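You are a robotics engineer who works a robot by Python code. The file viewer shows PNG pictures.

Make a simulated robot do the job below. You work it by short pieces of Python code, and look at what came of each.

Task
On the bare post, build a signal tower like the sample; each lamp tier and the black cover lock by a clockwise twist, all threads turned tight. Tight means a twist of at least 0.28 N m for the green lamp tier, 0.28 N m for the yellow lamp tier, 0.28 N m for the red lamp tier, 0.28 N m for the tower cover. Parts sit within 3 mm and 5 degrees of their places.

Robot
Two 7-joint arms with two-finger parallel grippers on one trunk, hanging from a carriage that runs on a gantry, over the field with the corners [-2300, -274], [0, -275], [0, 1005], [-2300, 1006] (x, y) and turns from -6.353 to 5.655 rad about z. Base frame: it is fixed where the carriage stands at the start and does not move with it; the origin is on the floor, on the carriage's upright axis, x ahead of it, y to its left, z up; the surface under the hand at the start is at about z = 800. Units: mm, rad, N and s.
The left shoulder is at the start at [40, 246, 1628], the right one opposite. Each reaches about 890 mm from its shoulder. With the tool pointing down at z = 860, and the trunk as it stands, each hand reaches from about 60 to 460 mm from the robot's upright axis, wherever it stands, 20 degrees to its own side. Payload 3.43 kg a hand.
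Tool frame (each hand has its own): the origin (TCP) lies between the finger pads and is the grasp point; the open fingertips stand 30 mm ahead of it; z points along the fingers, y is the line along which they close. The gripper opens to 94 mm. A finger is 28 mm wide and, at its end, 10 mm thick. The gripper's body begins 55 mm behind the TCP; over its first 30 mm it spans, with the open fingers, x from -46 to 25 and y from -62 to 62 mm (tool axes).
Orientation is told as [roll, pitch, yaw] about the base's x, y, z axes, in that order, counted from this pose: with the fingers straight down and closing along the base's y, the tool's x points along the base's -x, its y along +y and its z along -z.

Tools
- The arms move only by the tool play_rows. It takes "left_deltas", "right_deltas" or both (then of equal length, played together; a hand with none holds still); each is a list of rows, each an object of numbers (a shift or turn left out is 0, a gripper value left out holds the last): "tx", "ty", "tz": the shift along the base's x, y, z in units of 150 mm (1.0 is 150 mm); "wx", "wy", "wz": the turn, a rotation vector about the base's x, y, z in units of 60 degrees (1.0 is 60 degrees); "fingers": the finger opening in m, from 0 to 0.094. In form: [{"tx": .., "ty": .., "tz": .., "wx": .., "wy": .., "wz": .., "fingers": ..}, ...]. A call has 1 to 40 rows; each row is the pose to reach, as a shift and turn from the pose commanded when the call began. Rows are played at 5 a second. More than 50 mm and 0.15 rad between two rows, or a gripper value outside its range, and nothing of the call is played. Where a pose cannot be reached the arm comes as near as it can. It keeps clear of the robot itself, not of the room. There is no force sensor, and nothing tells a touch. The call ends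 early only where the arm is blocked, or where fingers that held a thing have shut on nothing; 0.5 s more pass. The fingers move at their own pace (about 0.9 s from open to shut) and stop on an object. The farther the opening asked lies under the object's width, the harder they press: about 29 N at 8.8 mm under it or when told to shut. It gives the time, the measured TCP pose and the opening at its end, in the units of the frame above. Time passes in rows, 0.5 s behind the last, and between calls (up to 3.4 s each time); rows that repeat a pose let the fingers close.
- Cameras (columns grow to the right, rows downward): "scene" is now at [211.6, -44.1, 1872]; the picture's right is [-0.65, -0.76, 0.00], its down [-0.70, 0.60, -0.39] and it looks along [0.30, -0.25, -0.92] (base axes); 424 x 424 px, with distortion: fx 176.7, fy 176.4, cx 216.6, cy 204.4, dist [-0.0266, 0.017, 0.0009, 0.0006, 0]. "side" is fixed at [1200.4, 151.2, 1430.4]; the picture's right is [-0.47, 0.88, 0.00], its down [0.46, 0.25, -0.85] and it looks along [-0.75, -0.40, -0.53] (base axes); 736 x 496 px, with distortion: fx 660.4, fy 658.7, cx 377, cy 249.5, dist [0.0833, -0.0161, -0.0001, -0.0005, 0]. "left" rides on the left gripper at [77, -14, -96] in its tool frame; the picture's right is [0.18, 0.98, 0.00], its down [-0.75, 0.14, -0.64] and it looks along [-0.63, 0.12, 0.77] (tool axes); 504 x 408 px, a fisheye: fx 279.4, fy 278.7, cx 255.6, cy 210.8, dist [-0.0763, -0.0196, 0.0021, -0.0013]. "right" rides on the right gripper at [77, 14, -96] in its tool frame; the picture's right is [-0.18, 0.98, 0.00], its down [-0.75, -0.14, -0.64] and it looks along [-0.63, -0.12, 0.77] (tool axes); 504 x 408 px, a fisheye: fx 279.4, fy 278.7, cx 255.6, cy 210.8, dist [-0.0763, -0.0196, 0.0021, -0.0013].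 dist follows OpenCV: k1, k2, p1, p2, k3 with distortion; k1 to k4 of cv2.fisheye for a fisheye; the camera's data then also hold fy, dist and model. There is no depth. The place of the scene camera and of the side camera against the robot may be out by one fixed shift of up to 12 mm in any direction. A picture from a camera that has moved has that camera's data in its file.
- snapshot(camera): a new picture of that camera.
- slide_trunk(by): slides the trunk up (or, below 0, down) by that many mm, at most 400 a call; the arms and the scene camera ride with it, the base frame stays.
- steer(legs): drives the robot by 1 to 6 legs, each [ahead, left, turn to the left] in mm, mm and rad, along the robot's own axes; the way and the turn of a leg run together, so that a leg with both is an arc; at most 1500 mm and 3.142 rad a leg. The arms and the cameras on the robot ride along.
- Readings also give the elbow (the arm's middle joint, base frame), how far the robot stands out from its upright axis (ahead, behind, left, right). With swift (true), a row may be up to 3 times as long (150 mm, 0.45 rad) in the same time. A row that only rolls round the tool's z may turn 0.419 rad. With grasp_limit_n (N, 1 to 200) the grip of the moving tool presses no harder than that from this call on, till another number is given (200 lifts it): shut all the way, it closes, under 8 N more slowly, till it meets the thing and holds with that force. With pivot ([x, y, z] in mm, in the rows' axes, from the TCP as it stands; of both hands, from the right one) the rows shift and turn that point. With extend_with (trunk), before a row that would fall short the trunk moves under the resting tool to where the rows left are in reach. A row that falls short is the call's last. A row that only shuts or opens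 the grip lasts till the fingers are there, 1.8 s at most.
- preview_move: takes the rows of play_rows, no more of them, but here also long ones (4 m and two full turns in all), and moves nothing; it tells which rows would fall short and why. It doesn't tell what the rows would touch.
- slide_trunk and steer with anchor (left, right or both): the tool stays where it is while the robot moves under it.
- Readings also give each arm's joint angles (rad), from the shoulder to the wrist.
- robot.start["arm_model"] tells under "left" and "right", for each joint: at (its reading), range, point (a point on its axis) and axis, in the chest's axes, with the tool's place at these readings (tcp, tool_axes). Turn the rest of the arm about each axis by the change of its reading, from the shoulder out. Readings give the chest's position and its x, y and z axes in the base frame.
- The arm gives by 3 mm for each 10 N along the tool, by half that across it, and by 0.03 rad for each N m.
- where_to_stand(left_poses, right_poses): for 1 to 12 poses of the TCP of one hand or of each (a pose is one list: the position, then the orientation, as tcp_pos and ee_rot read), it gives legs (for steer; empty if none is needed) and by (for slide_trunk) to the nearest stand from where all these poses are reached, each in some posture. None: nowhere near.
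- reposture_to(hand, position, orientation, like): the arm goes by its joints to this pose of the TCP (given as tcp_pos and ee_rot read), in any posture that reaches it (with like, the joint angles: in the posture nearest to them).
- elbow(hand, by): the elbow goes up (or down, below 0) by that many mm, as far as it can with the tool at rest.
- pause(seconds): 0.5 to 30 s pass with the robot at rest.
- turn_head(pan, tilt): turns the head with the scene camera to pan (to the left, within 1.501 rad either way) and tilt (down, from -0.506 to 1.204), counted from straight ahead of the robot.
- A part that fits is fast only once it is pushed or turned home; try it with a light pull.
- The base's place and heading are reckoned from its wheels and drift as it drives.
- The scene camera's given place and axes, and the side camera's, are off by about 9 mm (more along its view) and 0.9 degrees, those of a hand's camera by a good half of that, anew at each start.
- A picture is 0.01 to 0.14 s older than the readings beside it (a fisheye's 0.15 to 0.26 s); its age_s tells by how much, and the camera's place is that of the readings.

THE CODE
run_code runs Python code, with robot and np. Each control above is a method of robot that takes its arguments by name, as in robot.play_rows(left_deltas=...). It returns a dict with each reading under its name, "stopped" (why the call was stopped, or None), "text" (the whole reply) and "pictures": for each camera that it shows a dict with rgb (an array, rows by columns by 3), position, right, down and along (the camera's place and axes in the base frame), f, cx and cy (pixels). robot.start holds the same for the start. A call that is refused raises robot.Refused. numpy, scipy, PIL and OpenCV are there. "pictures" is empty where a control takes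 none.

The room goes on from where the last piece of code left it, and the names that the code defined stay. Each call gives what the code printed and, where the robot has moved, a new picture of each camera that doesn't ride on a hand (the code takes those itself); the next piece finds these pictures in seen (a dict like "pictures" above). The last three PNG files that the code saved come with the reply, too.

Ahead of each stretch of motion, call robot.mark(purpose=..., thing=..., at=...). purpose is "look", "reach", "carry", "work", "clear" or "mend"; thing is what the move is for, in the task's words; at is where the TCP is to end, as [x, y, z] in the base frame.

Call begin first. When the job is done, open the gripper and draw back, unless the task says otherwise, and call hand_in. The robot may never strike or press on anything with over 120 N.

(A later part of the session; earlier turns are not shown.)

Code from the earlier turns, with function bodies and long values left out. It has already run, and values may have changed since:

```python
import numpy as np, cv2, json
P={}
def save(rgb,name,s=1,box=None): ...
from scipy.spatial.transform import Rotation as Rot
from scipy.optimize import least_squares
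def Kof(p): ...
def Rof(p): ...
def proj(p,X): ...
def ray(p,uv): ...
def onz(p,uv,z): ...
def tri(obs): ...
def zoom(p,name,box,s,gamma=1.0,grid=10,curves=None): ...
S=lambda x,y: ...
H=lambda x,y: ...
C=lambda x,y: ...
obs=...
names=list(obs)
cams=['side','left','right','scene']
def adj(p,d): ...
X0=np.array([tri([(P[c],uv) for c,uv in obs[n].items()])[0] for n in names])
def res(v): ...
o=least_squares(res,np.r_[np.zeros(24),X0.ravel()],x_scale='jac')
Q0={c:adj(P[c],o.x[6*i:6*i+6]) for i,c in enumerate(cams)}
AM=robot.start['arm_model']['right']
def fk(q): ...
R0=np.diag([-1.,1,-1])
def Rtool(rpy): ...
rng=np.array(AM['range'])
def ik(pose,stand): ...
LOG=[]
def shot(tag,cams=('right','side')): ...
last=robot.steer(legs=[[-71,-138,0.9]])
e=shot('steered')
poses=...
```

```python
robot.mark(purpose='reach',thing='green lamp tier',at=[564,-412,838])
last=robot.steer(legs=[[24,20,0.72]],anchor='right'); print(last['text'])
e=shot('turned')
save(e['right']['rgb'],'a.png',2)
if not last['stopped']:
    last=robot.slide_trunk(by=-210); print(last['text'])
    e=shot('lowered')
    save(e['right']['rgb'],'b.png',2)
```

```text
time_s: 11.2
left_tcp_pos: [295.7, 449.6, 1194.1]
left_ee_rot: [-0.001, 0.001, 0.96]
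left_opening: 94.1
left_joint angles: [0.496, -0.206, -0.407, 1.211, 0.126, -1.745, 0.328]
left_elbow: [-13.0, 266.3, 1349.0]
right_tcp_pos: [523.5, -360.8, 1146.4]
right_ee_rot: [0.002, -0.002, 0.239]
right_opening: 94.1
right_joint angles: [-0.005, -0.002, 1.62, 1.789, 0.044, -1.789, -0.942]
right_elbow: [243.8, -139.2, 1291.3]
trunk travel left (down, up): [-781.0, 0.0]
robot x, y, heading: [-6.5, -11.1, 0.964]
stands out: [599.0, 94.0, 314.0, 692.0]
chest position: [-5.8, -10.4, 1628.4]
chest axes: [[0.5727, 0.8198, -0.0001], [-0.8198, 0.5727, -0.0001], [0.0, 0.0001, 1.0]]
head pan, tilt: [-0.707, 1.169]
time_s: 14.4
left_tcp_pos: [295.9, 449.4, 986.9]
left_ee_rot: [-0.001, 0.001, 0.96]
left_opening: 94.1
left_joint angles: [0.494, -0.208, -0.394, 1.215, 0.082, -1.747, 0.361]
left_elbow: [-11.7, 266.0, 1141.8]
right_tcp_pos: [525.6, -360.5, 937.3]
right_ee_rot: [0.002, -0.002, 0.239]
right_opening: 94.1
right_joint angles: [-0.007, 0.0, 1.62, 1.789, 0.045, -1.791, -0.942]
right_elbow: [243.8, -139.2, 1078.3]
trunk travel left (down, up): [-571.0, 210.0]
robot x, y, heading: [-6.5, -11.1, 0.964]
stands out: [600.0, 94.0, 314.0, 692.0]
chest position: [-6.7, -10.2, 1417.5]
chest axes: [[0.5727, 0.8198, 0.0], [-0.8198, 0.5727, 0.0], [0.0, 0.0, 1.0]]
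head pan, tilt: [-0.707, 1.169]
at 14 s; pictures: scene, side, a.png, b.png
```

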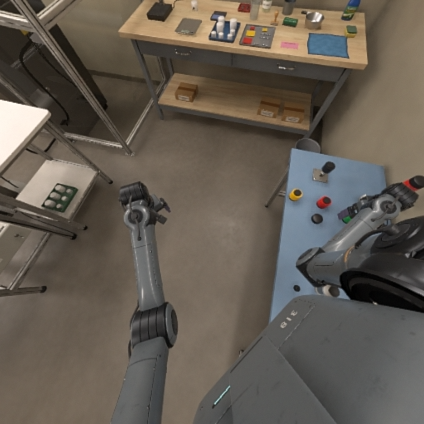

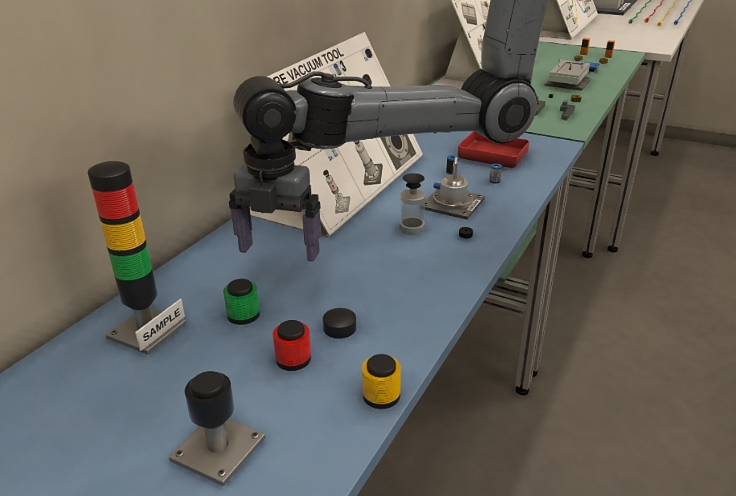

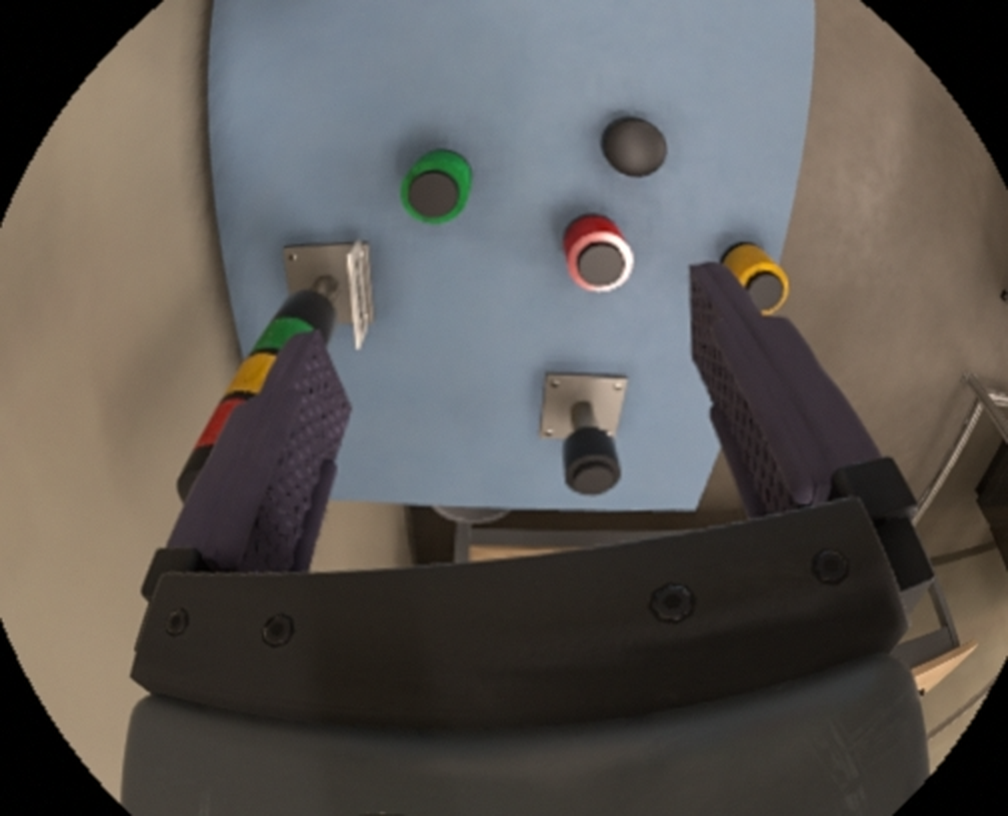

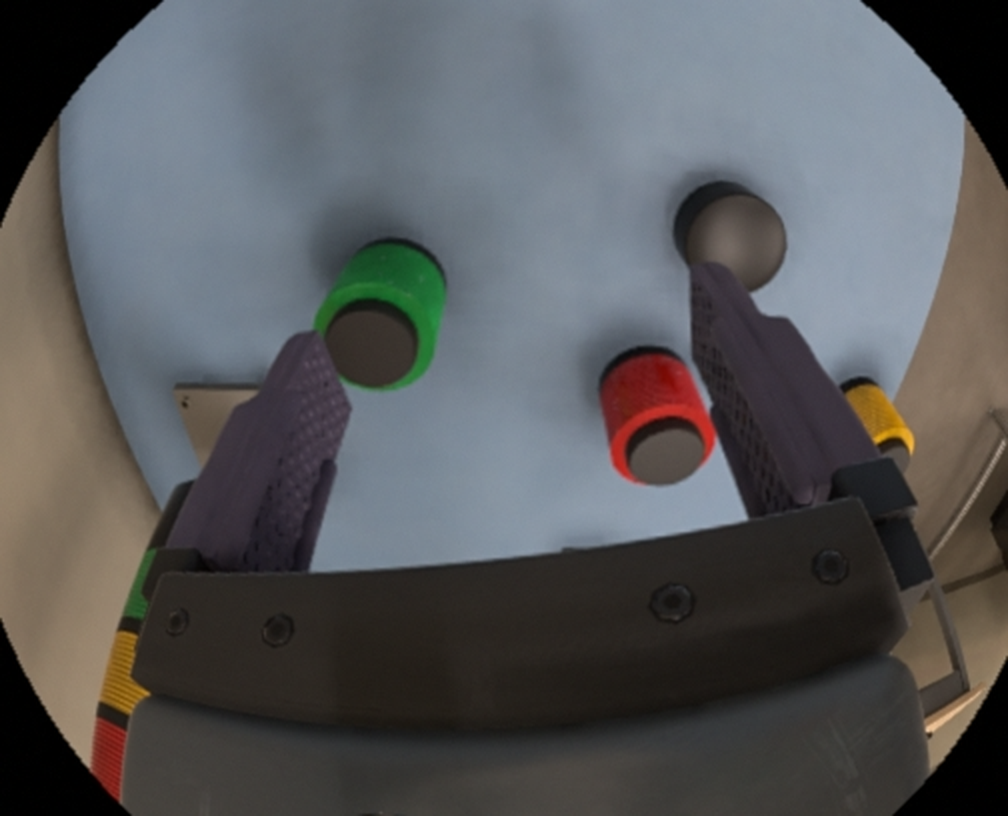

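```python
from scipy.ndimage import map_coordinates
# mask of own gripper (open) in the hand camera
def polymask(polys,shape=(408,504),grow=3):
    m=np.zeros(shape,np.uint8)
    for pl in polys: cv2.fillPoly(m,[np.round(np.array(pl)/2).astype(np.int32)],1)
    return cv2.dilate(m,np.ones((2*grow+1,2*grow+1),np.uint8))>0
MOPEN=polymask([[(120,816),(125,700),(142,590),(168,548),(232,408),(260,392),(285,340),(316,328),(352,405),(337,465),(310,570),(600,548),(748,516),(712,410),(692,350),(690,266),(722,262),(760,312),(790,318),(882,458),(915,500),(932,580),(905,640),(925,816)]])
def circ(c,r,z,a): return np.c_[c[0]+r*np.cos(a),c[1]+r*np.sin(a),np.full(len(a),z)]
# feature: (object, r key, z function, angle(s) relative to the direction to camera)
G=dict(zt=798.,R=25.,Hh=45.,rs=17.5,hs=8.,Rc=25.,Hc=19.,zp=895.,zpb=855.,band=7.)
O=dict(green=[564,-411.5],yellow=[621,-139.5],red=[615,-284],cover=[522.6,-261.4],post=[791.2,-272.2])
def cyl_edges(cam,c,r,z0,z1,n=14,top='all',bottom=True,sides=True):
    d=cam[:2]-np.array(c);D=np.hypot(*d);a0=np.arctan2(d[1],d[0]);out=[]
    al=np.arccos(min(r/max(D,1e-6),0.999))
    if top=='all': out.append(circ(c,r,z1,a0+np.linspace(-np.pi,np.pi,2*n,endpoint=False)))
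    elif top=='far': out.append(circ(c,r,z1,a0+np.linspace(al,2*np.pi-al,n)))
    elif top=='ends':
        out.append(circ(c,r,z1,a0+np.linspace(al,2.0,5)));out.append(circ(c,r,z1,a0-np.linspace(al,2.0,5)))
    if bottom: out.append(circ(c,r,z0,a0+np.linspace(-al,al,n)*.9))
    if sides:
        for s in(1,-1):
            out.append(np.array([circ(c,r,z,np.array([a0+s*al]))[0] for z in np.linspace(z0+.2*(z1-z0),z1-.1*(z1-z0),6)]))
    return out
def model(name,cam,c,g,zb=None):
    if name in('green','yellow','red'):
        z=g['zt'] if zb is None else zb
        steep=(cam[2]-z-45)>1.5*np.hypot(*(cam[:2]-np.array(O[name] if zb is None else O['post'])))
        return cyl_edges(cam,c,g['R'],z,z+g['Hh'],top='ends',bottom=zb is None)+cyl_edges(cam,c,g['rs'],z+g['Hh'],z+g['Hh']+g['hs'],top='far',sides=False)
    if name=='cover': return cyl_edges(cam,c,g['Rc'],g['zt'],g['zt']+g['Hc'],top='far',sides=False)
    if name=='post': return cyl_edges(cam,c,g['R'],g['zpb']+5,g['zp'],top='ends',bottom=False)+[cyl_edges(cam,c,g['rs'],g['zp'],g['zp']+g['hs'],top='far',sides=False)[0][5:9]]+cyl_edges(cam,c,g['rs'],g['zp'],g['zp']+g['hs'],top=None,sides=False)
def adjc(p,d):  # correction in the camera's own frame
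    R=Rof(p);q=dict(p);q['position']=p['position']+R.T@d[:3]
    q['right'],q['down'],q['along']=Rot.from_rotvec(d[3:6]).as_matrix().T@R;return q
def find_edges(p,curves,w,mask=None,thr=5):
    img=np.asarray(p['rgb']).astype(float);img=255*(img/255)**0.8
    U=[];N=[]
    for c in curves:
        uv=proj(p,c);t=np.gradient(uv,axis=0);t/=np.linalg.norm(t,axis=1)[:,None]+1e-9
        U.append(uv);N.append(np.c_[-t[:,1],t[:,0]])
    U=np.vstack(U);N=np.vstack(N);T=np.c_[N[:,1],-N[:,0]];s=np.arange(-w-1,w+1.01,.125)
    pr=0
    for k in(-1,0,1):
        pts=U[:,None]+N[:,None]*s[None,:,None]+k*.7*T[:,None]
        pr=pr+np.stack([map_coordinates(img[...,ch],[pts[...,1],pts[...,0]],order=3,mode='nearest') for ch in range(3)],-1)/3
    g=np.linalg.norm(pr[:,12:]-pr[:,:-12],axis=2);ss=s[6:-6]
    k=(g*np.exp(-.5*(ss/(1.3*w))**2)).argmax(1);ar=np.arange(len(k))
    for _ in range(6):
        k=np.clip(k,1,len(ss)-2);k=k+(g[ar,k+1]>g[ar,k]).astype(int)-((g[ar,k-1]>g[ar,k])&(g[ar,k+1]<=g[ar,k])).astype(int)
    ok=(g[ar,k]>thr*2)&(k>1)&(k<len(ss)-2)
    E=U+N*ss[k][:,None];h,wd=img.shape[:2]
    ok&=(E[:,0]>2)&(E[:,0]<wd-3)&(E[:,1]>2)&(E[:,1]<h-3)
    if p['model']=='fisheye': ok&=np.hypot(E[:,0]-p['cx'],E[:,1]-p['cy'])<255
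    if mask is not None:
        for Z in(E,U): ok&=~mask[np.clip(Z[:,1].round().astype(int),0,h-1),np.clip(Z[:,0].round().astype(int),0,wd-1)]
    return E,N,ok
HE=np.zeros(6);SD=o.x[:6].copy()
sideavg=dict(P['side'])
sideavg['rgb']=np.mean([np.asarray(x['rgb'],float) for x in [P['side'],robot.start['pictures']['side']]+[e['side'] for e in LOG[:2]]],0)
ALL=list(O)
VIEWS=[dict(p=sideavg,kind='side',objs=ALL,mask=None,d=np.zeros(6)),
 dict(p=P['right'],kind='hand',objs=['green','yellow','cover'],mask=MOPEN,d=np.zeros(6),s=2.5),
 dict(p=LOG[1]['right'],kind='hand',objs=ALL,mask=MOPEN,d=np.zeros(6)),
 dict(p=LOG[2]['right'],kind='hand',objs=['green','red','cover','yellow'],mask=MOPEN,d=np.zeros(6))]
def camof(v,he,sd,d): return adj(v['p'],sd) if v['kind']=='side' else adj(adjc(v['p'],he),d)
GK=['zt','R','Hh','rs','hs','Rc','Hc','zp']
def BA(ws=(6,4,3,2,2),verbose=True):
    global HE,SD
    for w in ws:
        data=[]
        for v in VIEWS:
            q=camof(v,HE,SD,v['d'])
            data.append(find_edges(q,sum([model(n,q['position'],O[n],G) for n in v['objs']],[]),w,v['mask']))
        def un(x):
            g=dict(G);g.update(zip(GK,x[12:20]));return x[:6],x[6:12],g,dict(zip(ALL,x[20:30].reshape(5,2))),x[30:].reshape(-1,6)
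        def f(x):
            he,sd,g,ob,D=un(x);r=[he[:3]/3,he[3:]/.006,sd[:3]/8,sd[3:]/.011,[(g['zt']-800)/5]]
            for v,(E,N,ok),d in zip(VIEWS,data,D):
                s=v.get('s',1);r+=[d[:3]/(.6*s),d[3:]/(.0012*s)]
                q=camof(v,he,sd,d)
                uv=proj(q,np.vstack(sum([model(n,q['position'],ob[n],g) for n in v['objs']],[])))
                e=((uv-E)*N).sum(1)[ok]/.5
                r.append(np.sign(e)*np.sqrt(np.log1p(e*e)))
            return np.concatenate(r)
        x0=np.r_[HE,SD,[G[k] for k in GK],np.ravel([O[n] for n in ALL]),np.ravel([v['d'] for v in VIEWS])]
        oo=least_squares(f,x0,x_scale='jac',max_nfev=25)
        HE,SD,g,ob,D=un(oo.x);G.update(g);O.update(ob)
        for v,d in zip(VIEWS,D):v['d']=d
    sg=np.sqrt(np.diag(np.linalg.pinv(oo.jac.T@oo.jac)))
    if verbose:
        print('cost',oo.cost,len(oo.fun));print('HE',HE,sg[:6]);print('SD',SD);print({k:round(float(x),2) for k,x in G.items()},sg[12:20]);print(O,sg[20:30]);print(D)
def show(v,name,box,s,gamma=.8):
    q=camof(v,HE,SD,v['d']);zoom(q,name,box,s,gamma,20,[proj(q,c) for n in v['objs'] for c in model(n,q['position'],O[n],G)])
BA()
show(VIEWS[0],'a.png',(160,260,420,440),4);show(VIEWS[2],'b.png',(180,40,420,260),4);show(VIEWS[3],'c.png',(140,70,470,260),3.3)
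```

```text
cost 88.68735199540293 832
HE [-0.355  1.365  2.138  0.003  0.     0.004] [2.7   2.592 2.567 0.002 0.003 0.004]
SD [-9.685  2.703 -3.411 -0.003  0.    -0.01 ]
{'zt': 803.4, 'R': 24.64, 'Hh': 48.09, 'rs': 18.33, 'hs': 6.74, 'Rc': 24.59, 'Hc': 19.52, 'zp': 903.31, 'zpb': 855.0, 'band': 7.0} [2.701 0.105 0.299 0.109 0.274 0.156 0.458 2.613]
{'green': array([ 559.601, -412.507]), 'yellow': array([ 617.348, -142.255]), 'red': array([ 610.403, -286.262]), 'cover': array([ 519.831, -263.38 ]), 'post': array([ 786.721, -274.163])} [2.805 2.793 2.848 2.832 2.774 2.771 2.74  2.741 2.975 3.017]
[[-0.     0.    -0.     0.     0.    -0.   ]
 [ 0.05  -1.165  0.178 -0.    -0.001 -0.001]
 [-0.255  0.671  0.165  0.001 -0.     0.001]
 [ 0.301 -0.5   -0.223 -0.001  0.    -0.001]]
at 14 s; pictures: a.png, b.png, c.png
```

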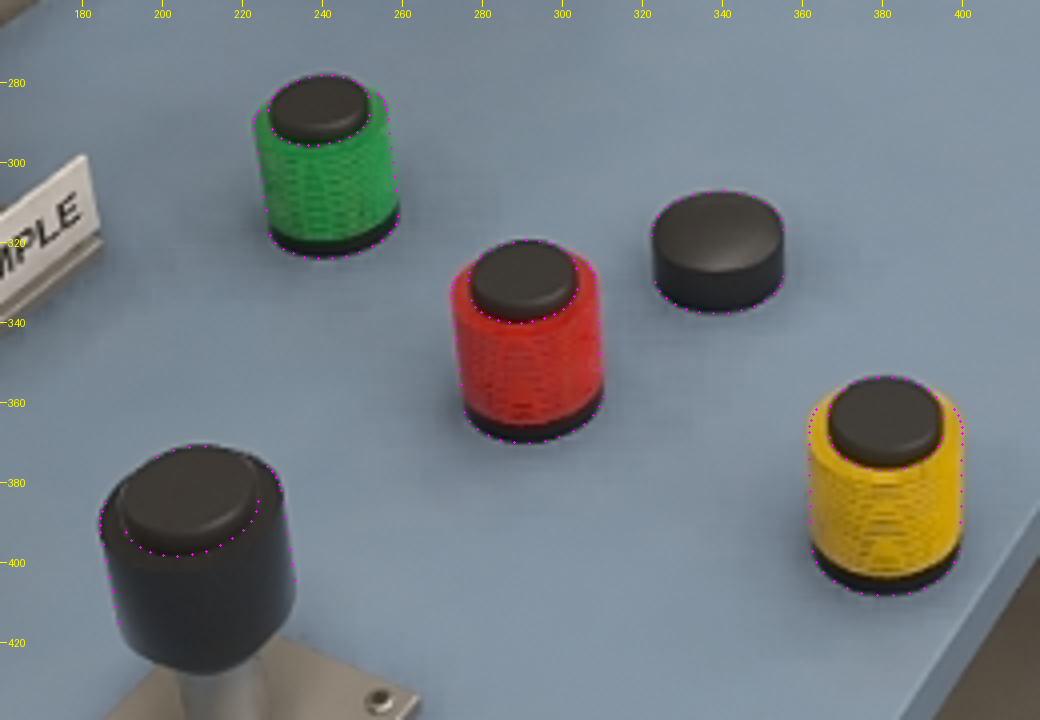

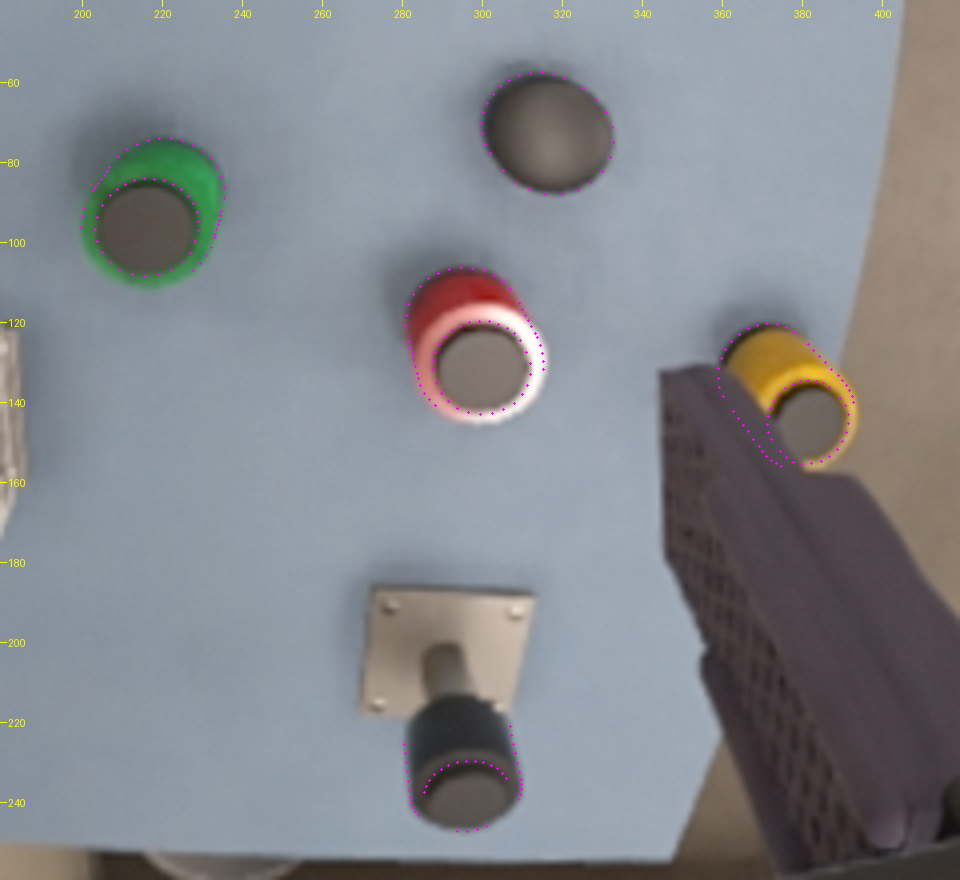

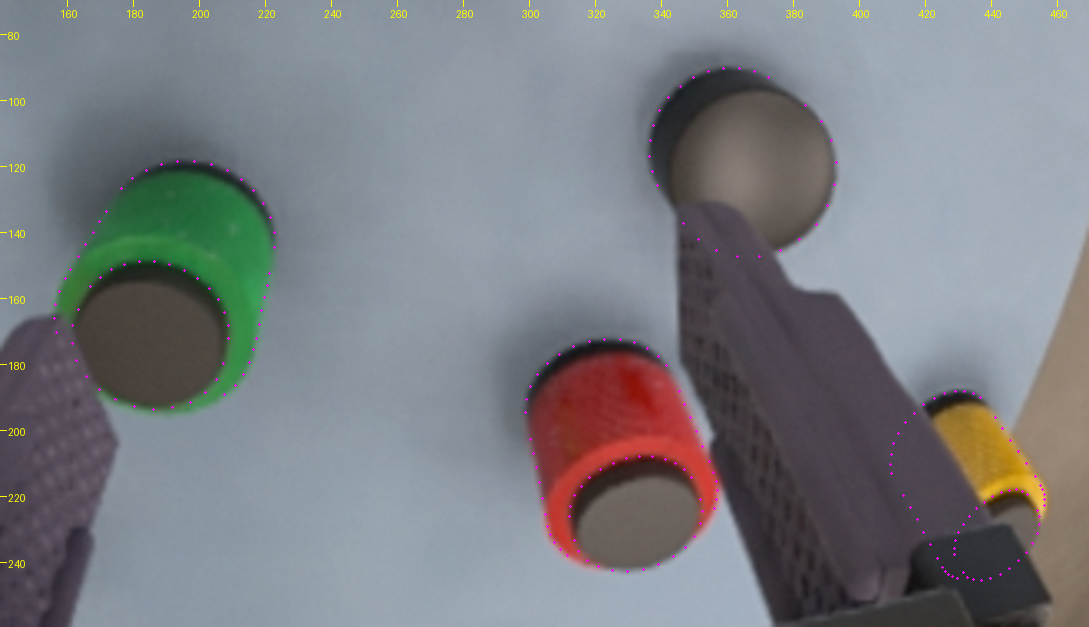

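```python
from scipy.interpolate import PchipInterpolator
CMD=np.array([525.2,-360.5,937.0,0.240])
HIST=[]
def mkrows(path,fingers=None,base=None):
    b=CMD if base is None else base;rows=[]
    for i,p in enumerate(path):
        d=p-b;r=dict(tx=float(d[0]/150),ty=float(d[1]/150),tz=float(d[2]/150),wz=float(d[3]/(np.pi/3)))
        if fingers is not None:
            f=fingers[i] if np.ndim(fingers) else fingers
            if f is not None:r['fingers']=float(f)
        rows.append(r)
    return rows
def plan(wps,v=36,w=.135,nmin=2,start=None):
    W=np.vstack([CMD if start is None else start,np.array(wps,float)])
    seg=np.maximum(np.linalg.norm(np.diff(W[:,:3],axis=0),axis=1)/v,np.abs(np.diff(W[:,3]))/w)+1e-6
    s=np.r_[0,np.cumsum(seg)];f=PchipInterpolator(s,W)
    for n in range(max(nmin,int(s[-1])),41):
        k=np.arange(n)+.5;vel=np.minimum(1,np.minimum(k,n-k)/2.5);u=np.cumsum(vel)/vel.sum()
        path=f(u*s[-1]);d=np.diff(np.vstack([W[0],path]),axis=0)
        if np.linalg.norm(d[:,:3],axis=1).max()<=min(v*1.25,49) and np.abs(d[:,3]).max()<=min(w*1.1,.149):return path
    raise Exception('too long')
def play(path,fingers=None,**kw):
    global last,CMD
    last=robot.play_rows(right_deltas=mkrows(path,fingers),**kw)
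    m=np.r_[last['right_tcp_pos'],last['right_ee_rot'][2]]
    CMD=np.array(path[-1],float)
    err=m-CMD;err[3]=(err[3]+np.pi)%(2*np.pi)-np.pi
    HIST.append((CMD.copy(),m,last['right_ee_rot'],last['right_joint angles']))
    print('t',last['time_s'],'cmd',CMD,'err',err,'rp',last['right_ee_rot'][:2],'open',last['right_opening'],'q',last['right_joint angles'],'chest',last['chest position'][2])
    if last['stopped']: print('STOPPED',last['text'])
    return last
def go(wps,fingers=None,v=36,w=.135,nmin=2,**kw): return play(plan(wps,v,w,nmin),fingers,**kw)
def prev(path): print(robot.preview_move(right_deltas=mkrows(np.array(path,float)))['text'])
prev([[560,-412.5,905,1.2],[560,-412.5,840,1.2],[570,-400,950,1.3],[787,-274,965,2.3],[787,-274,935,2.3],[787,-274,935,0.3],[787,-274,935,-0.8]])
robot.mark(purpose='reach',thing='green lamp tier',at=[560,-412.5,840])
go([[560.5,-412.5,903,1.2]]);print(last['text']);print(last['pictures'].keys())
e=shot('above green')
VIEWS.append(dict(p=e['right'],kind='hand',objs=['green','red','cover'],mask=MOPEN,d=np.zeros(6)))
BA();show(VIEWS[-1],'a.png',(0,0,504,408),2.2)
```

```text
every row is in reach
t 16.7 cmd [ 560.5 -412.5  903.     1.2] err [-1.7    0.4    0.3   -0.004] rp [0.002, 0.002] open 94.1 q [-0.002, 0.183, 1.763, 1.48, -0.37, -1.669, -1.628] chest 1417.4
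time_s: 16.7
left_tcp_pos: [295.7, 450.3, 983.4]
left_ee_rot: [-0.001, 0.001, 0.96]
left_opening: 94.1
left_joint angles: [0.494, -0.208, -0.394, 1.211, 0.084, -1.745, 0.361]
left_elbow: [-11.7, 266.0, 1141.8]
right_tcp_pos: [558.8, -412.1, 903.3]
right_ee_rot: [0.002, 0.002, 1.196]
right_opening: 94.1
right_joint angles: [-0.002, 0.183, 1.763, 1.48, -0.37, -1.669, -1.628]
right_elbow: [290.5, -178.4, 1092.6]
right joints allow a turn about the tool's z of: [6.109, -2.269]
trunk travel left (down, up): [-571.0, 210.0]
robot x, y, heading: [-6.5, -11.1, 0.964]
stands out: [600.0, 109.0, 314.0, 758.0]
chest position: [-6.8, -10.1, 1417.4]
chest axes: [[0.5727, 0.8198, 0.0], [-0.8198, 0.5727, 0.0002], [0.0001, -0.0001, 1.0]]
head pan, tilt: [-0.707, 1.169]
dict_keys([])
cost 91.24342552417176 872
HE [2.763 2.725 3.354 0.003 0.001 0.003] [1.184 1.808 2.061 0.002 0.003 0.004]
SD [-8.637  6.271 -3.838 -0.003  0.001 -0.009]
{'zt': 803.7, 'R': 24.61, 'Hh': 48.04, 'rs': 18.32, 'hs': 6.74, 'Rc': 24.56, 'Hc': 19.5, 'zp': 903.53, 'zpb': 855.0, 'band': 7.0} [2.639 0.098 0.279 0.104 0.274 0.135 0.406 2.593]
{'green': array([ 561.45 , -409.082]), 'yellow': array([ 618.85 , -138.977]), 'red': array([ 612.113, -282.863]), 'cover': array([ 521.525, -260.142]), 'post': array([ 788.339, -270.539])} [0.992 0.996 1.345 1.33  0.986 1.062 1.084 1.126 1.234 1.446]
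[[ 0.     0.    -0.    -0.    -0.     0.   ]
 [-0.215 -0.976  0.046 -0.    -0.    -0.001]
 [-0.184  0.624  0.165  0.001 -0.     0.001]
 [ 0.459 -0.499 -0.122 -0.001  0.    -0.001]
 [-0.192 -0.005 -0.082 -0.     0.    -0.   ]]
at 17 s; pictures: scene, side, a.png
```

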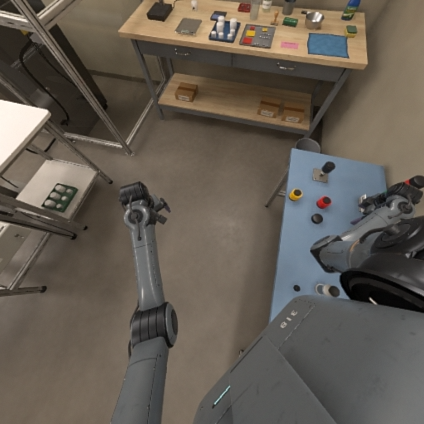

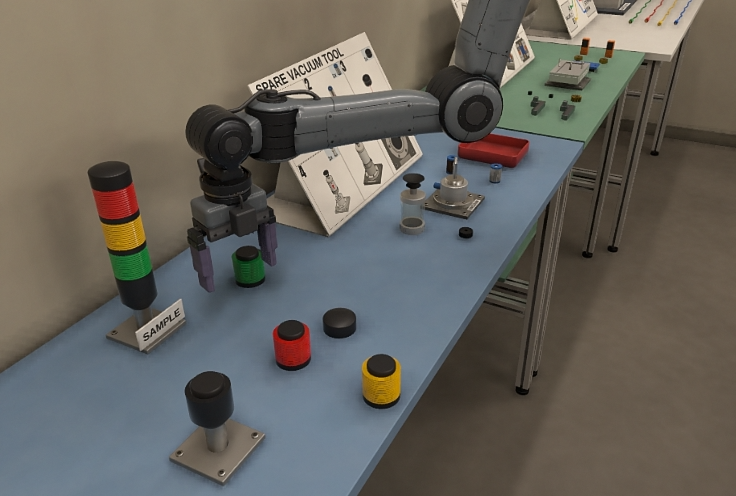

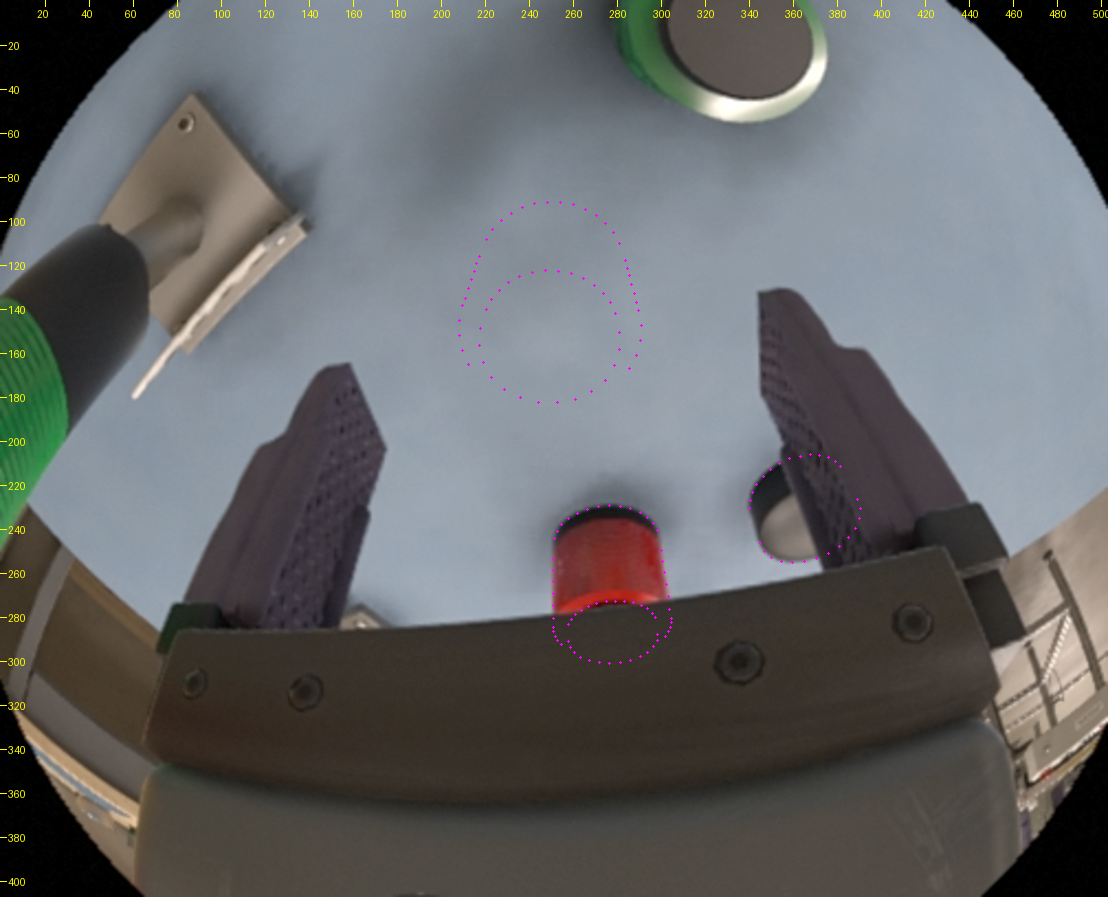

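```python
VIEWS[-1]['objs']=['red','cover']
BA((3,2,2))
def fitobj(name,views,c0,ws=(8,5,3,2)):
    c=np.array(c0,float)
    for w in ws:
        data=[find_edges(q,model(name,q['position'],c,G),w,m) for q,m in views]
        def f(c): return np.concatenate([((proj(q,np.vstack(model(name,q['position'],c,G)))-E)*N).sum(1)[ok] for (q,m),(E,N,ok) in zip(views,data)])
        oo=least_squares(f,c,loss='cauchy',f_scale=.5);c=oo.x
    return c,np.median(np.abs(oo.fun)),len(oo.fun)
e2=shot('green again')
for e_ in(e,e2):
    qs=adj(e_['side'],SD);qh=adjc(e_['right'],HE)
    c0=onz(qs,[247,251.5],G['zt']+55)[0,:2]
    print(c0,fitobj('green',[(qs,None)],c0),fitobj('green',[(qh,MOPEN)],c0))
for n in ['yellow','red','cover','post']:print(n,O[n],fitobj(n,[(qs,None)],O[n],(3,2)))
cg=fitobj('green',[(qs,None),(qh,MOPEN)],c0)[0];print(cg)
zoom(qs,'a.png',(150,130,420,350),4,.8,20,[proj(qs,c) for c in model('green',qs['position'],cg,G)])
zoom(qh,'b.png',(0,0,504,408),2,.8,20,[proj(qh,c) for c in model('green',qh['position'],cg,G)])
print('board foot',onz(qs,[[246,213],[328,235]],G['zt']))
print('board top corner',tri([(adj(P['side'],SD),np.array([248,85])),(Q0['scene'],np.array([287,188]))]))
```

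```text
cost 91.95394784095946 872
HE [2.801 2.677 3.3   0.003 0.001 0.003] [1.184 1.808 2.061 0.002 0.003 0.004]
SD [-8.571  6.354 -3.829 -0.003  0.001 -0.009]
{'zt': 803.67, 'R': 24.62, 'Hh': 48.03, 'rs': 18.32, 'hs': 6.75, 'Rc': 24.57, 'Hc': 19.5, 'zp': 903.49, 'zpb': 855.0, 'band': 7.0} [2.639 0.098 0.278 0.104 0.274 0.135 0.407 2.593]
{'green': array([ 561.417, -409.06 ]), 'yellow': array([ 618.82, -138.92]), 'red': array([ 612.091, -282.817]), 'cover': array([ 521.475, -260.094]), 'post': array([ 788.342, -270.5  ])} [0.992 0.995 1.345 1.329 0.986 1.062 1.084 1.125 1.234 1.446]
[[-0.     0.     0.     0.     0.    -0.   ]
 [-0.226 -0.992  0.052 -0.    -0.    -0.001]
 [-0.187  0.635  0.161  0.001 -0.     0.001]
 [ 0.464 -0.502 -0.139 -0.001  0.    -0.001]
 [-0.193 -0.009 -0.061 -0.     0.    -0.   ]]
[ 478.244 -457.68 ] (array([ 477.81 , -459.339]), np.float64(0.1259944655031218), 64) (array([ 478.394, -459.007]), np.float64(0.2463743277678188), 42)
[ 478.244 -457.68 ] (array([ 477.857, -459.354]), np.float64(0.1263856502694961), 64) (array([ 478.395, -459.   ]), np.float64(0.2014107214173789), 42)
yellow [ 618.82 -138.92] (array([ 618.787, -138.998]), np.float64(0.11735522948836079), 64)
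red [ 612.091 -282.817] (array([ 612.081, -282.711]), np.float64(0.11102276125627017), 64)
cover [ 521.475 -260.094] (array([ 521.473, -260.056]), np.float64(0.06268123946053757), 28)
post [ 788.342 -270.5  ] (array([ 788.339, -270.481]), np.float64(0.1921118659630902), 38)
[ 478.386 -459.056]
board foot [[ 293.149 -607.615  803.666]
 [ 292.181 -419.626  803.666]]
board top corner (array([ 295.788, -568.612, 1068.044]), [array([-1.5, -0.9]), array([-0.2,  0.5])])
at 17 s; pictures: a.png, b.png
```

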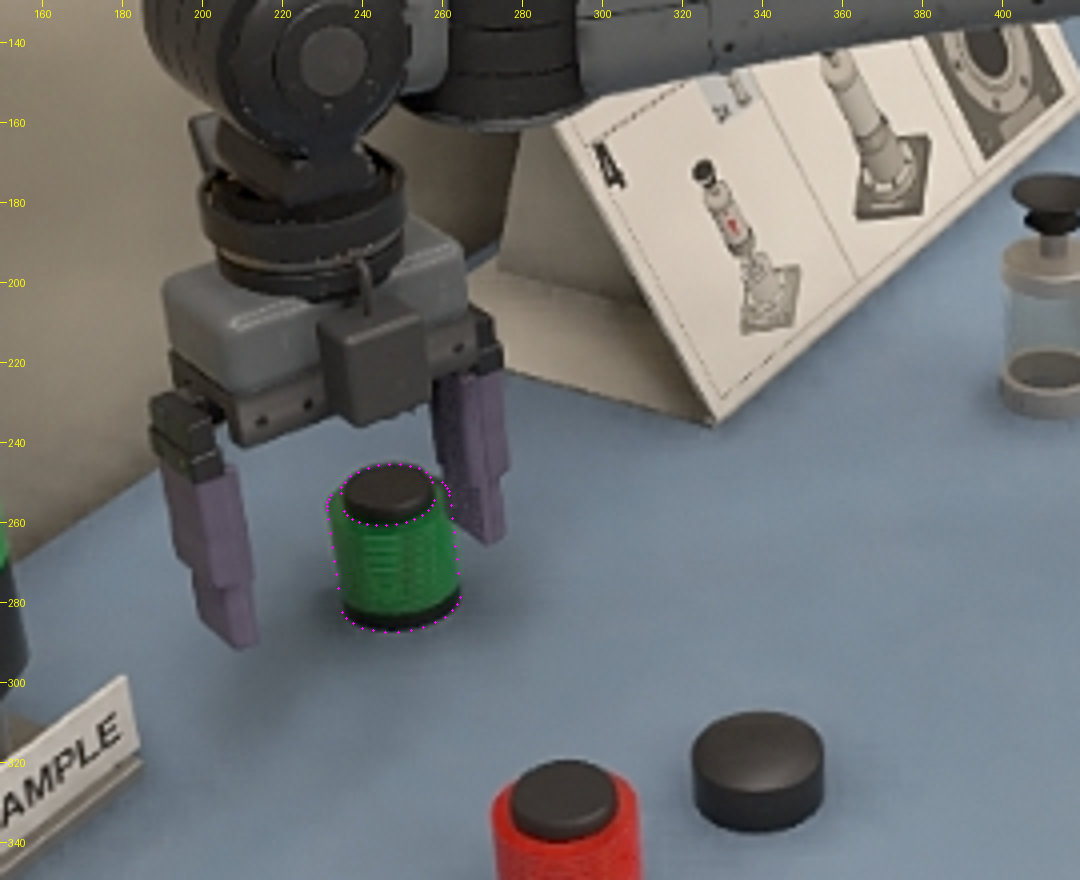

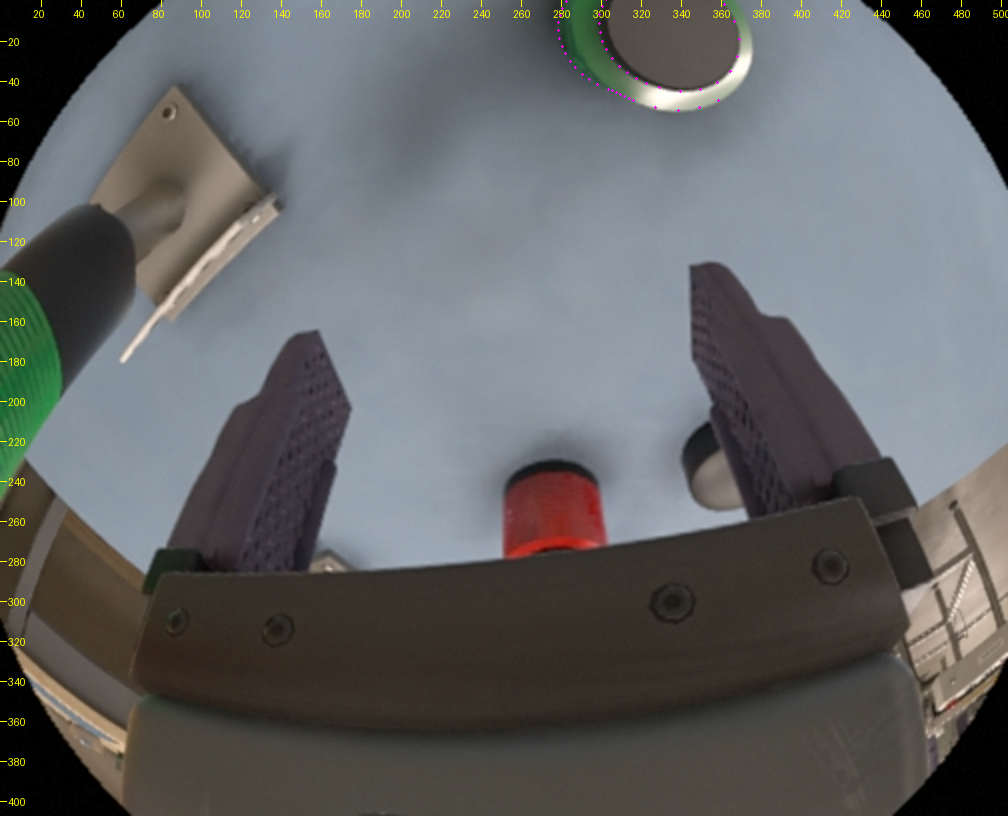

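```python
prev([[478.5,-459,903,1.45],[478.5,-459,843,1.45]])
robot.mark(purpose='reach',thing='green lamp tier',at=[478.4,-459,843])
go([[479,-459,903,1.45]])
e=shot('above green 2')
qs=adj(e['side'],SD);qh=adjc(e['right'],HE)
print(fitobj('green',[(qs,None)],cg,(3,2)),fitobj('green',[(qh,MOPEN)],cg))
zoom(qh,'b.png',(0,0,504,408),2,.8,20,[proj(qh,c) for c in model('green',qh['position'],cg,G)])
def toolpts(l,pts): return np.array(l['right_tcp_pos'])+np.array(pts,float)@Rtool(l['right_ee_rot']).T
tips=[[x,y,30] for y in(-47,47,-57,57) for x in(-7,0,7)]
zoom(qs,'a.png',(170,150,320,300),6,.8,20,[proj(qs,toolpts(last,tips))])
zoom(qh,'c.png',(100,90,420,290),3.4,.7,20,[proj(qh,toolpts(last,tips))])
```

```text
every row is in reach
t 17.9 cmd [ 479.   -459.    903.      1.45] err [-1.5    1.4   -0.5    0.001] rp [-0.004, -0.004] open 94.1 q [0.005, 0.14, 2.039, 1.546, -0.571, -1.689, -1.957] chest 1417.4
(array([ 477.726, -459.211]), np.float64(0.11851800358391962), 64) (array([ 476.342, -460.77 ]), np.float64(0.20211274280351005), 61)
at 18 s; pictures: scene, side, b.png, a.png, c.png
```

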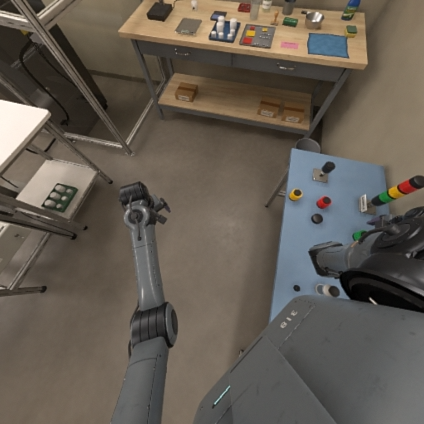

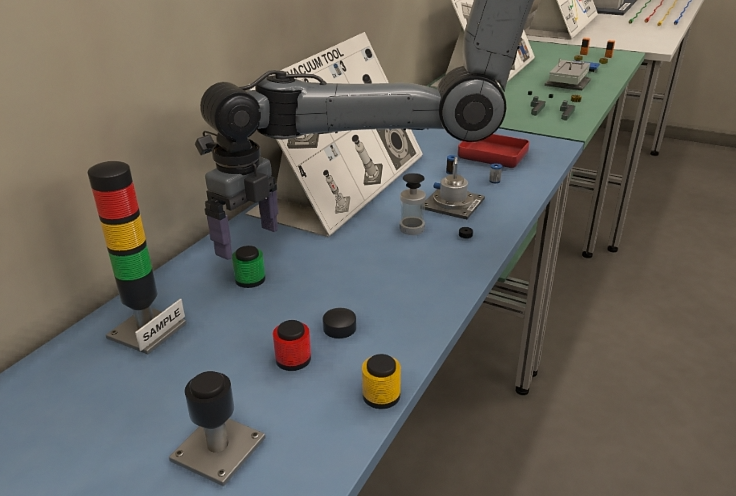

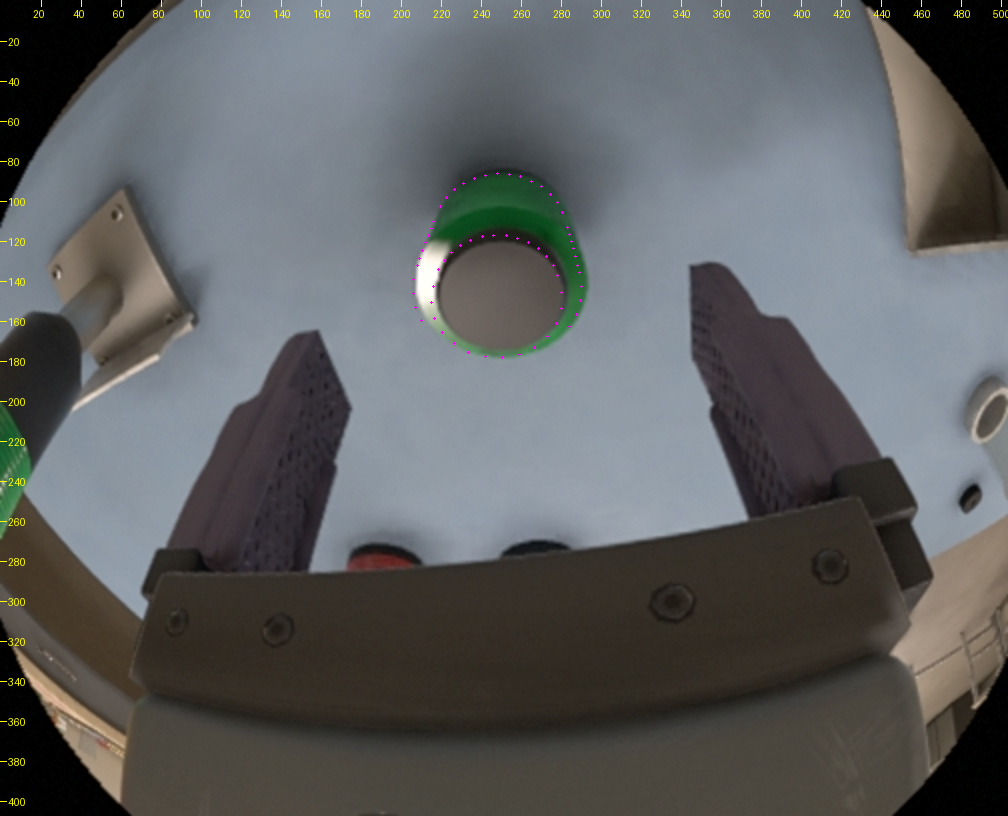

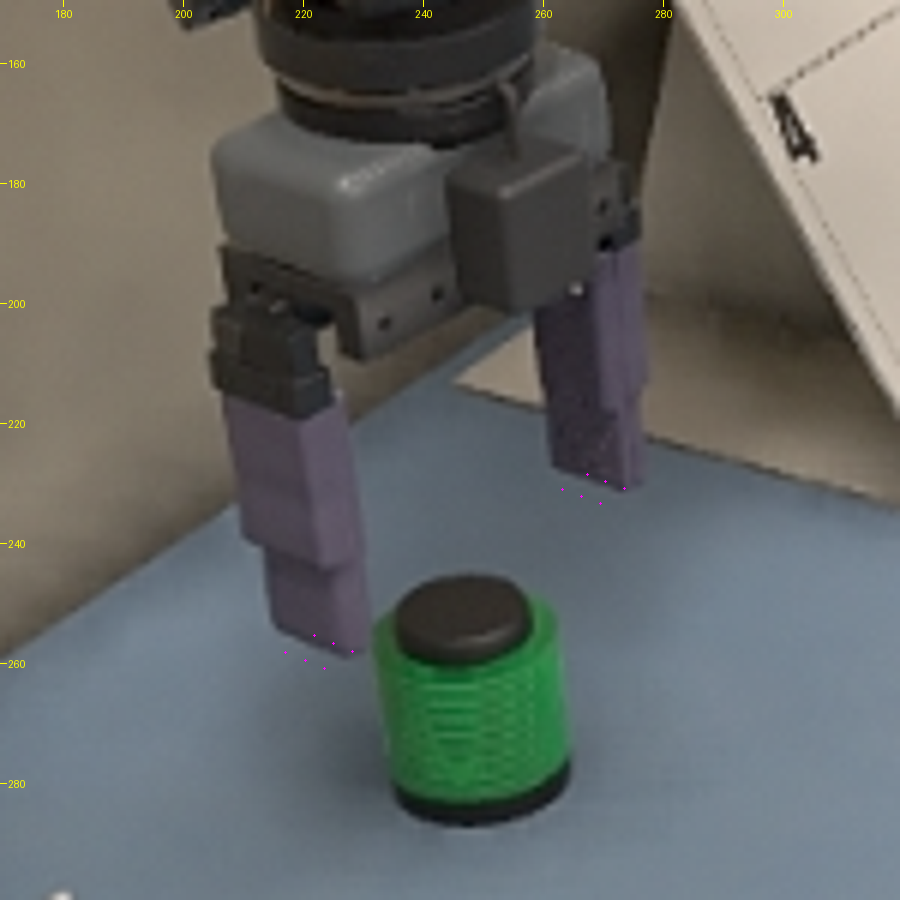

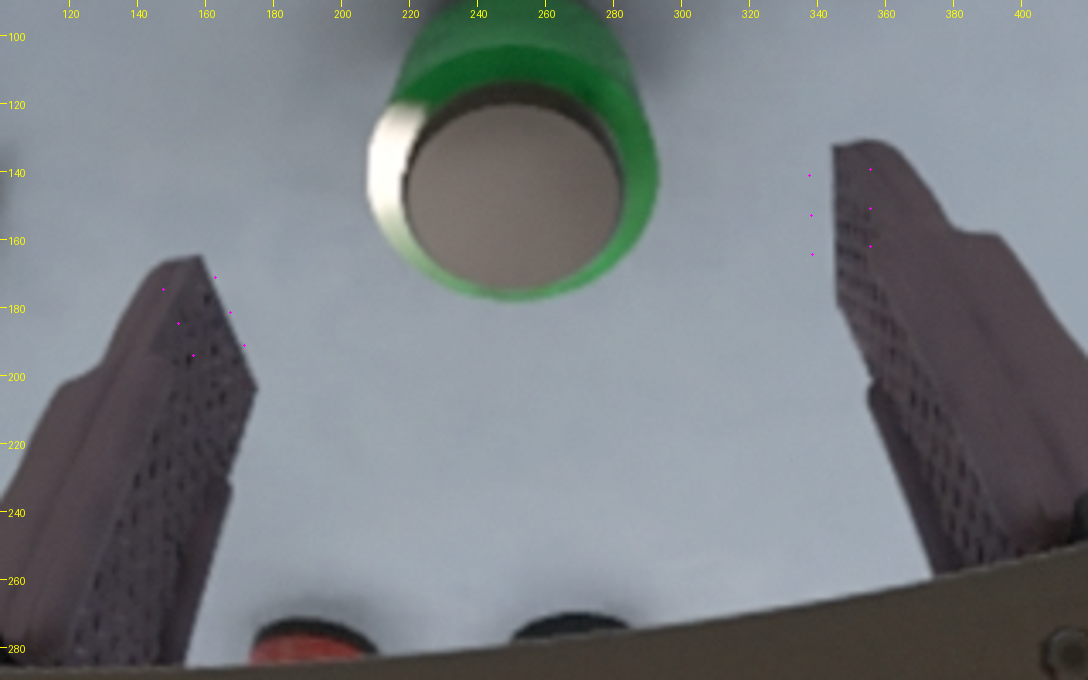

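```python
TT=[];RR=[]
for p,l in [(P['right'],robot.start)]+[(e_['right'],e_['last']) for e_ in LOG]:
    Rt=Rtool(l['right_ee_rot']);TT.append(Rt.T@(p['position']-l['right_tcp_pos']));RR.append(Rof(p)@Rt)
    t,R,_=fk(l['right_joint angles']);Rb=np.array(l['chest axes']).T
    print(TT[-1],RR[-1].ravel(),Rb@t+l['chest position']-np.array(l['right_tcp_pos']))
CT=dict(P['right']);CT['position']=np.mean(TT,0);CT['right'],CT['down'],CT['along']=np.mean(RR,0)
FC=np.array([[14,-47,30],[-14,-47,30],[14,47,30],[-14,47,30.]]);FU=np.array([[158.5,164.3],[175,203.5],[344.3,132],[345.3,178.5]])
oo=least_squares(lambda t:(proj(adjc(CT,np.r_[t[:3],HE[3:]]),FC*[t[3],1,1])-FU).ravel(),[0,0,0,1.]);print(oo.x,oo.fun)
print('tool-frame shift by fingers',Rof(CT).T@oo.x[:3],'by BA',Rof(CT).T@HE[:3])
```

```text
[ 78.196  15.104 -95.937] [-0.184  0.983 -0.001 -0.753 -0.142 -0.642 -0.632 -0.117  0.766] [-0.422 -0.994  0.923]
[ 77.472  13.991 -94.806] [-0.183  0.983 -0.003 -0.754 -0.142 -0.641 -0.63  -0.115  0.768] [ 0.966 -0.17   0.623]
[ 76.532  13.947 -96.526] [-0.184  0.983 -0.002 -0.754 -0.142 -0.641 -0.63  -0.117  0.767] [1.036 0.316 0.242]
[ 78.965  15.364 -96.728] [-0.182  0.983 -0.002 -0.754 -0.141 -0.642 -0.631 -0.115  0.767] [-2.037 -0.855 -0.793]
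[ 75.027  13.414 -96.024] [-0.182  0.983 -0.001 -0.753 -0.14  -0.642 -0.632 -0.116  0.766] [-0.709 -0.476 -2.099]
[ 75.027  13.414 -96.024] [-0.182  0.983 -0.001 -0.753 -0.14  -0.642 -0.632 -0.116  0.766] [-0.709 -0.476 -2.099]
[ 76.416  14.243 -95.864] [-0.185  0.983 -0.002 -0.754 -0.143 -0.642 -0.631 -0.117  0.767] [-1.026 -1.048 -0.984]
[0.932 0.171 9.482 0.957] [-0.264 -0.284  0.293  0.505 -0.027  0.343 -0.008 -0.56 ]
tool-frame shift by fingers [-6.284 -0.211  7.16 ] by BA [-4.614  1.992  0.808]
at 18 s; pictures: none, as the robot has not moved
```

```python
_model=model
def model(name,cam,c,g,zb=None): return _model('green' if name[-1]=='2' and name!='cover2' else name.rstrip('2'),cam,c,g,zb)
O['green2']=cg.copy();ALL=list(O)
VIEWS[-1]['objs']=['red','cover','green2']
VIEWS.append(dict(p=e['right'],kind='hand',objs=['green2','red','cover'],mask=MOPEN,d=np.zeros(6)))
VIEWS.append(dict(p=e['side'],kind='side',objs=['green2'],mask=None,d=np.zeros(6)))
def BA(ws=(4,2,2),verbose=True):
    global HE,SD
    no=len(ALL)
    for w in ws:
        data=[]
        for v in VIEWS:
            q=camof(v,HE,SD,v['d'])
            data.append(find_edges(q,sum([model(n,q['position'],O[n],G) for n in v['objs']],[]),w,v['mask']))
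        def un(x):
            g=dict(G);g.update(zip(GK,x[12:20]));return x[:6],x[6:12],g,dict(zip(ALL,x[22:22+2*no].reshape(no,2))),x[22+2*no:].reshape(-1,6)
        def f(x):
            he,sd,g,ob,D=un(x);r=[he[:3]/4,he[3:]/.006,sd[:3]/8,sd[3:]/.011,[(g['zt']-800)/2,(x[21]-1)/.015]]
            r.append((proj(adjc(CT,he),FC*[x[20],x[21],1])-FU).ravel()/.7)
            for v,(E,N,ok),d in zip(VIEWS,data,D):
                s=v.get('s',1);r+=[d[:3]/(.8*s),d[3:]/(.0012*s)]
                q=camof(v,he,sd,d)
                uv=proj(q,np.vstack(sum([model(n,q['position'],ob[n],g) for n in v['objs']],[])))
                e=((uv-E)*N).sum(1)[ok]/.5
                r.append(np.sign(e)*np.sqrt(np.log1p(e*e)))
            return np.concatenate(r)
        x0=np.r_[HE,SD,[G[k] for k in GK],1,1,np.ravel([O[n] for n in ALL]),np.ravel([v['d'] for v in VIEWS])]
        oo=least_squares(f,x0,x_scale='jac',max_nfev=20)
        HE,SD,g,ob,D=un(oo.x);G.update(g);O.update(ob)
        for v,d in zip(VIEWS,D):v['d']=d
    sg=np.sqrt(np.diag(np.linalg.pinv(oo.jac.T@oo.jac)))
    if verbose:
        print('cost',oo.cost,len(oo.fun),oo.x[20:22]);print('HE',HE,sg[:6],Rof(CT).T@HE[:3]);print('SD',SD);print({k:round(float(x),2) for k,x in G.items()},sg[12:20]);print(O,sg[22:22+2*no]);print(D)
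CT['position']=np.array([77,14.2,-96.])
BA()
```

```text
cost 120.2507278518119 1076 [0.98  1.022]
HE [1.132 0.82  6.381 0.003 0.001 0.002] [0.382 0.337 1.233 0.002 0.002 0.002] [-4.853  0.255  4.365]
SD [-9.085  5.643 -6.315 -0.003 -0.001 -0.008]
{'zt': 800.06, 'R': 24.64, 'Hh': 48.02, 'rs': 18.32, 'hs': 6.72, 'Rc': 24.61, 'Hc': 19.31, 'zp': 900.08, 'zpb': 855.0, 'band': 7.0} [1.089 0.09  0.249 0.085 0.226 0.134 0.378 1.085]
{'green': array([ 562.294, -410.605]), 'yellow': array([ 619.369, -140.369]), 'red': array([ 612.816, -284.283]), 'cover': array([ 522.199, -261.63 ]), 'post': array([ 788.965, -271.854]), 'green2': array([ 478.998, -460.581])} [0.615 0.562 1.058 1.069 0.762 0.715 0.755 0.72  1.171 1.073 0.645 0.618]
[[ 0.     0.     0.     0.     0.     0.   ]
 [ 0.307 -0.792  0.233  0.001 -0.001 -0.001]
 [-0.094  1.097  0.329  0.001 -0.     0.001]
 [ 0.621 -0.377 -0.105 -0.     0.    -0.001]
 [-1.196 -0.938 -0.052 -0.     0.     0.   ]
 [ 0.712  0.287 -0.156 -0.    -0.    -0.   ]
 [ 0.     0.     0.     0.     0.     0.   ]]
at 18 s; pictures: none, as the robot has not moved
```

```python
CMD+=np.array([-1.2,1.0,0,0])
robot.mark(purpose='reach',thing='green lamp tier',at=[479,-460.6,839])
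path=plan([[479,-460.8,839,1.45]],v=18)
fing=list(np.linspace(.09,.07,len(path)))+[0]
play(np.vstack([path,path[-1]]),fing)
e=shot('green gripped')
qs=adj(e['side'],SD);qh=adjc(e['right'],HE)
zoom(qh,'b.png',(0,0,504,408),2.2,.8,20,[proj(qh,c) for c in model('green',qh['position'],O['green2'],G)])
zoom(qs,'a.png',(170,170,320,310),6,.8,20,[proj(qs,c) for c in model('green',qs['position'],O['green2'],G)])
```

```text
t 20.3 cmd [ 479.   -460.8   839.      1.45] err [ 1.6 -1.4 -1.   0. ] rp [0.003, -0.007] open 49.3 q [-0.096, 0.136, 1.939, 1.328, -0.525, -1.484, -1.902] chest 1417.4
at 20 s; pictures: scene, side, b.png, a.png
```

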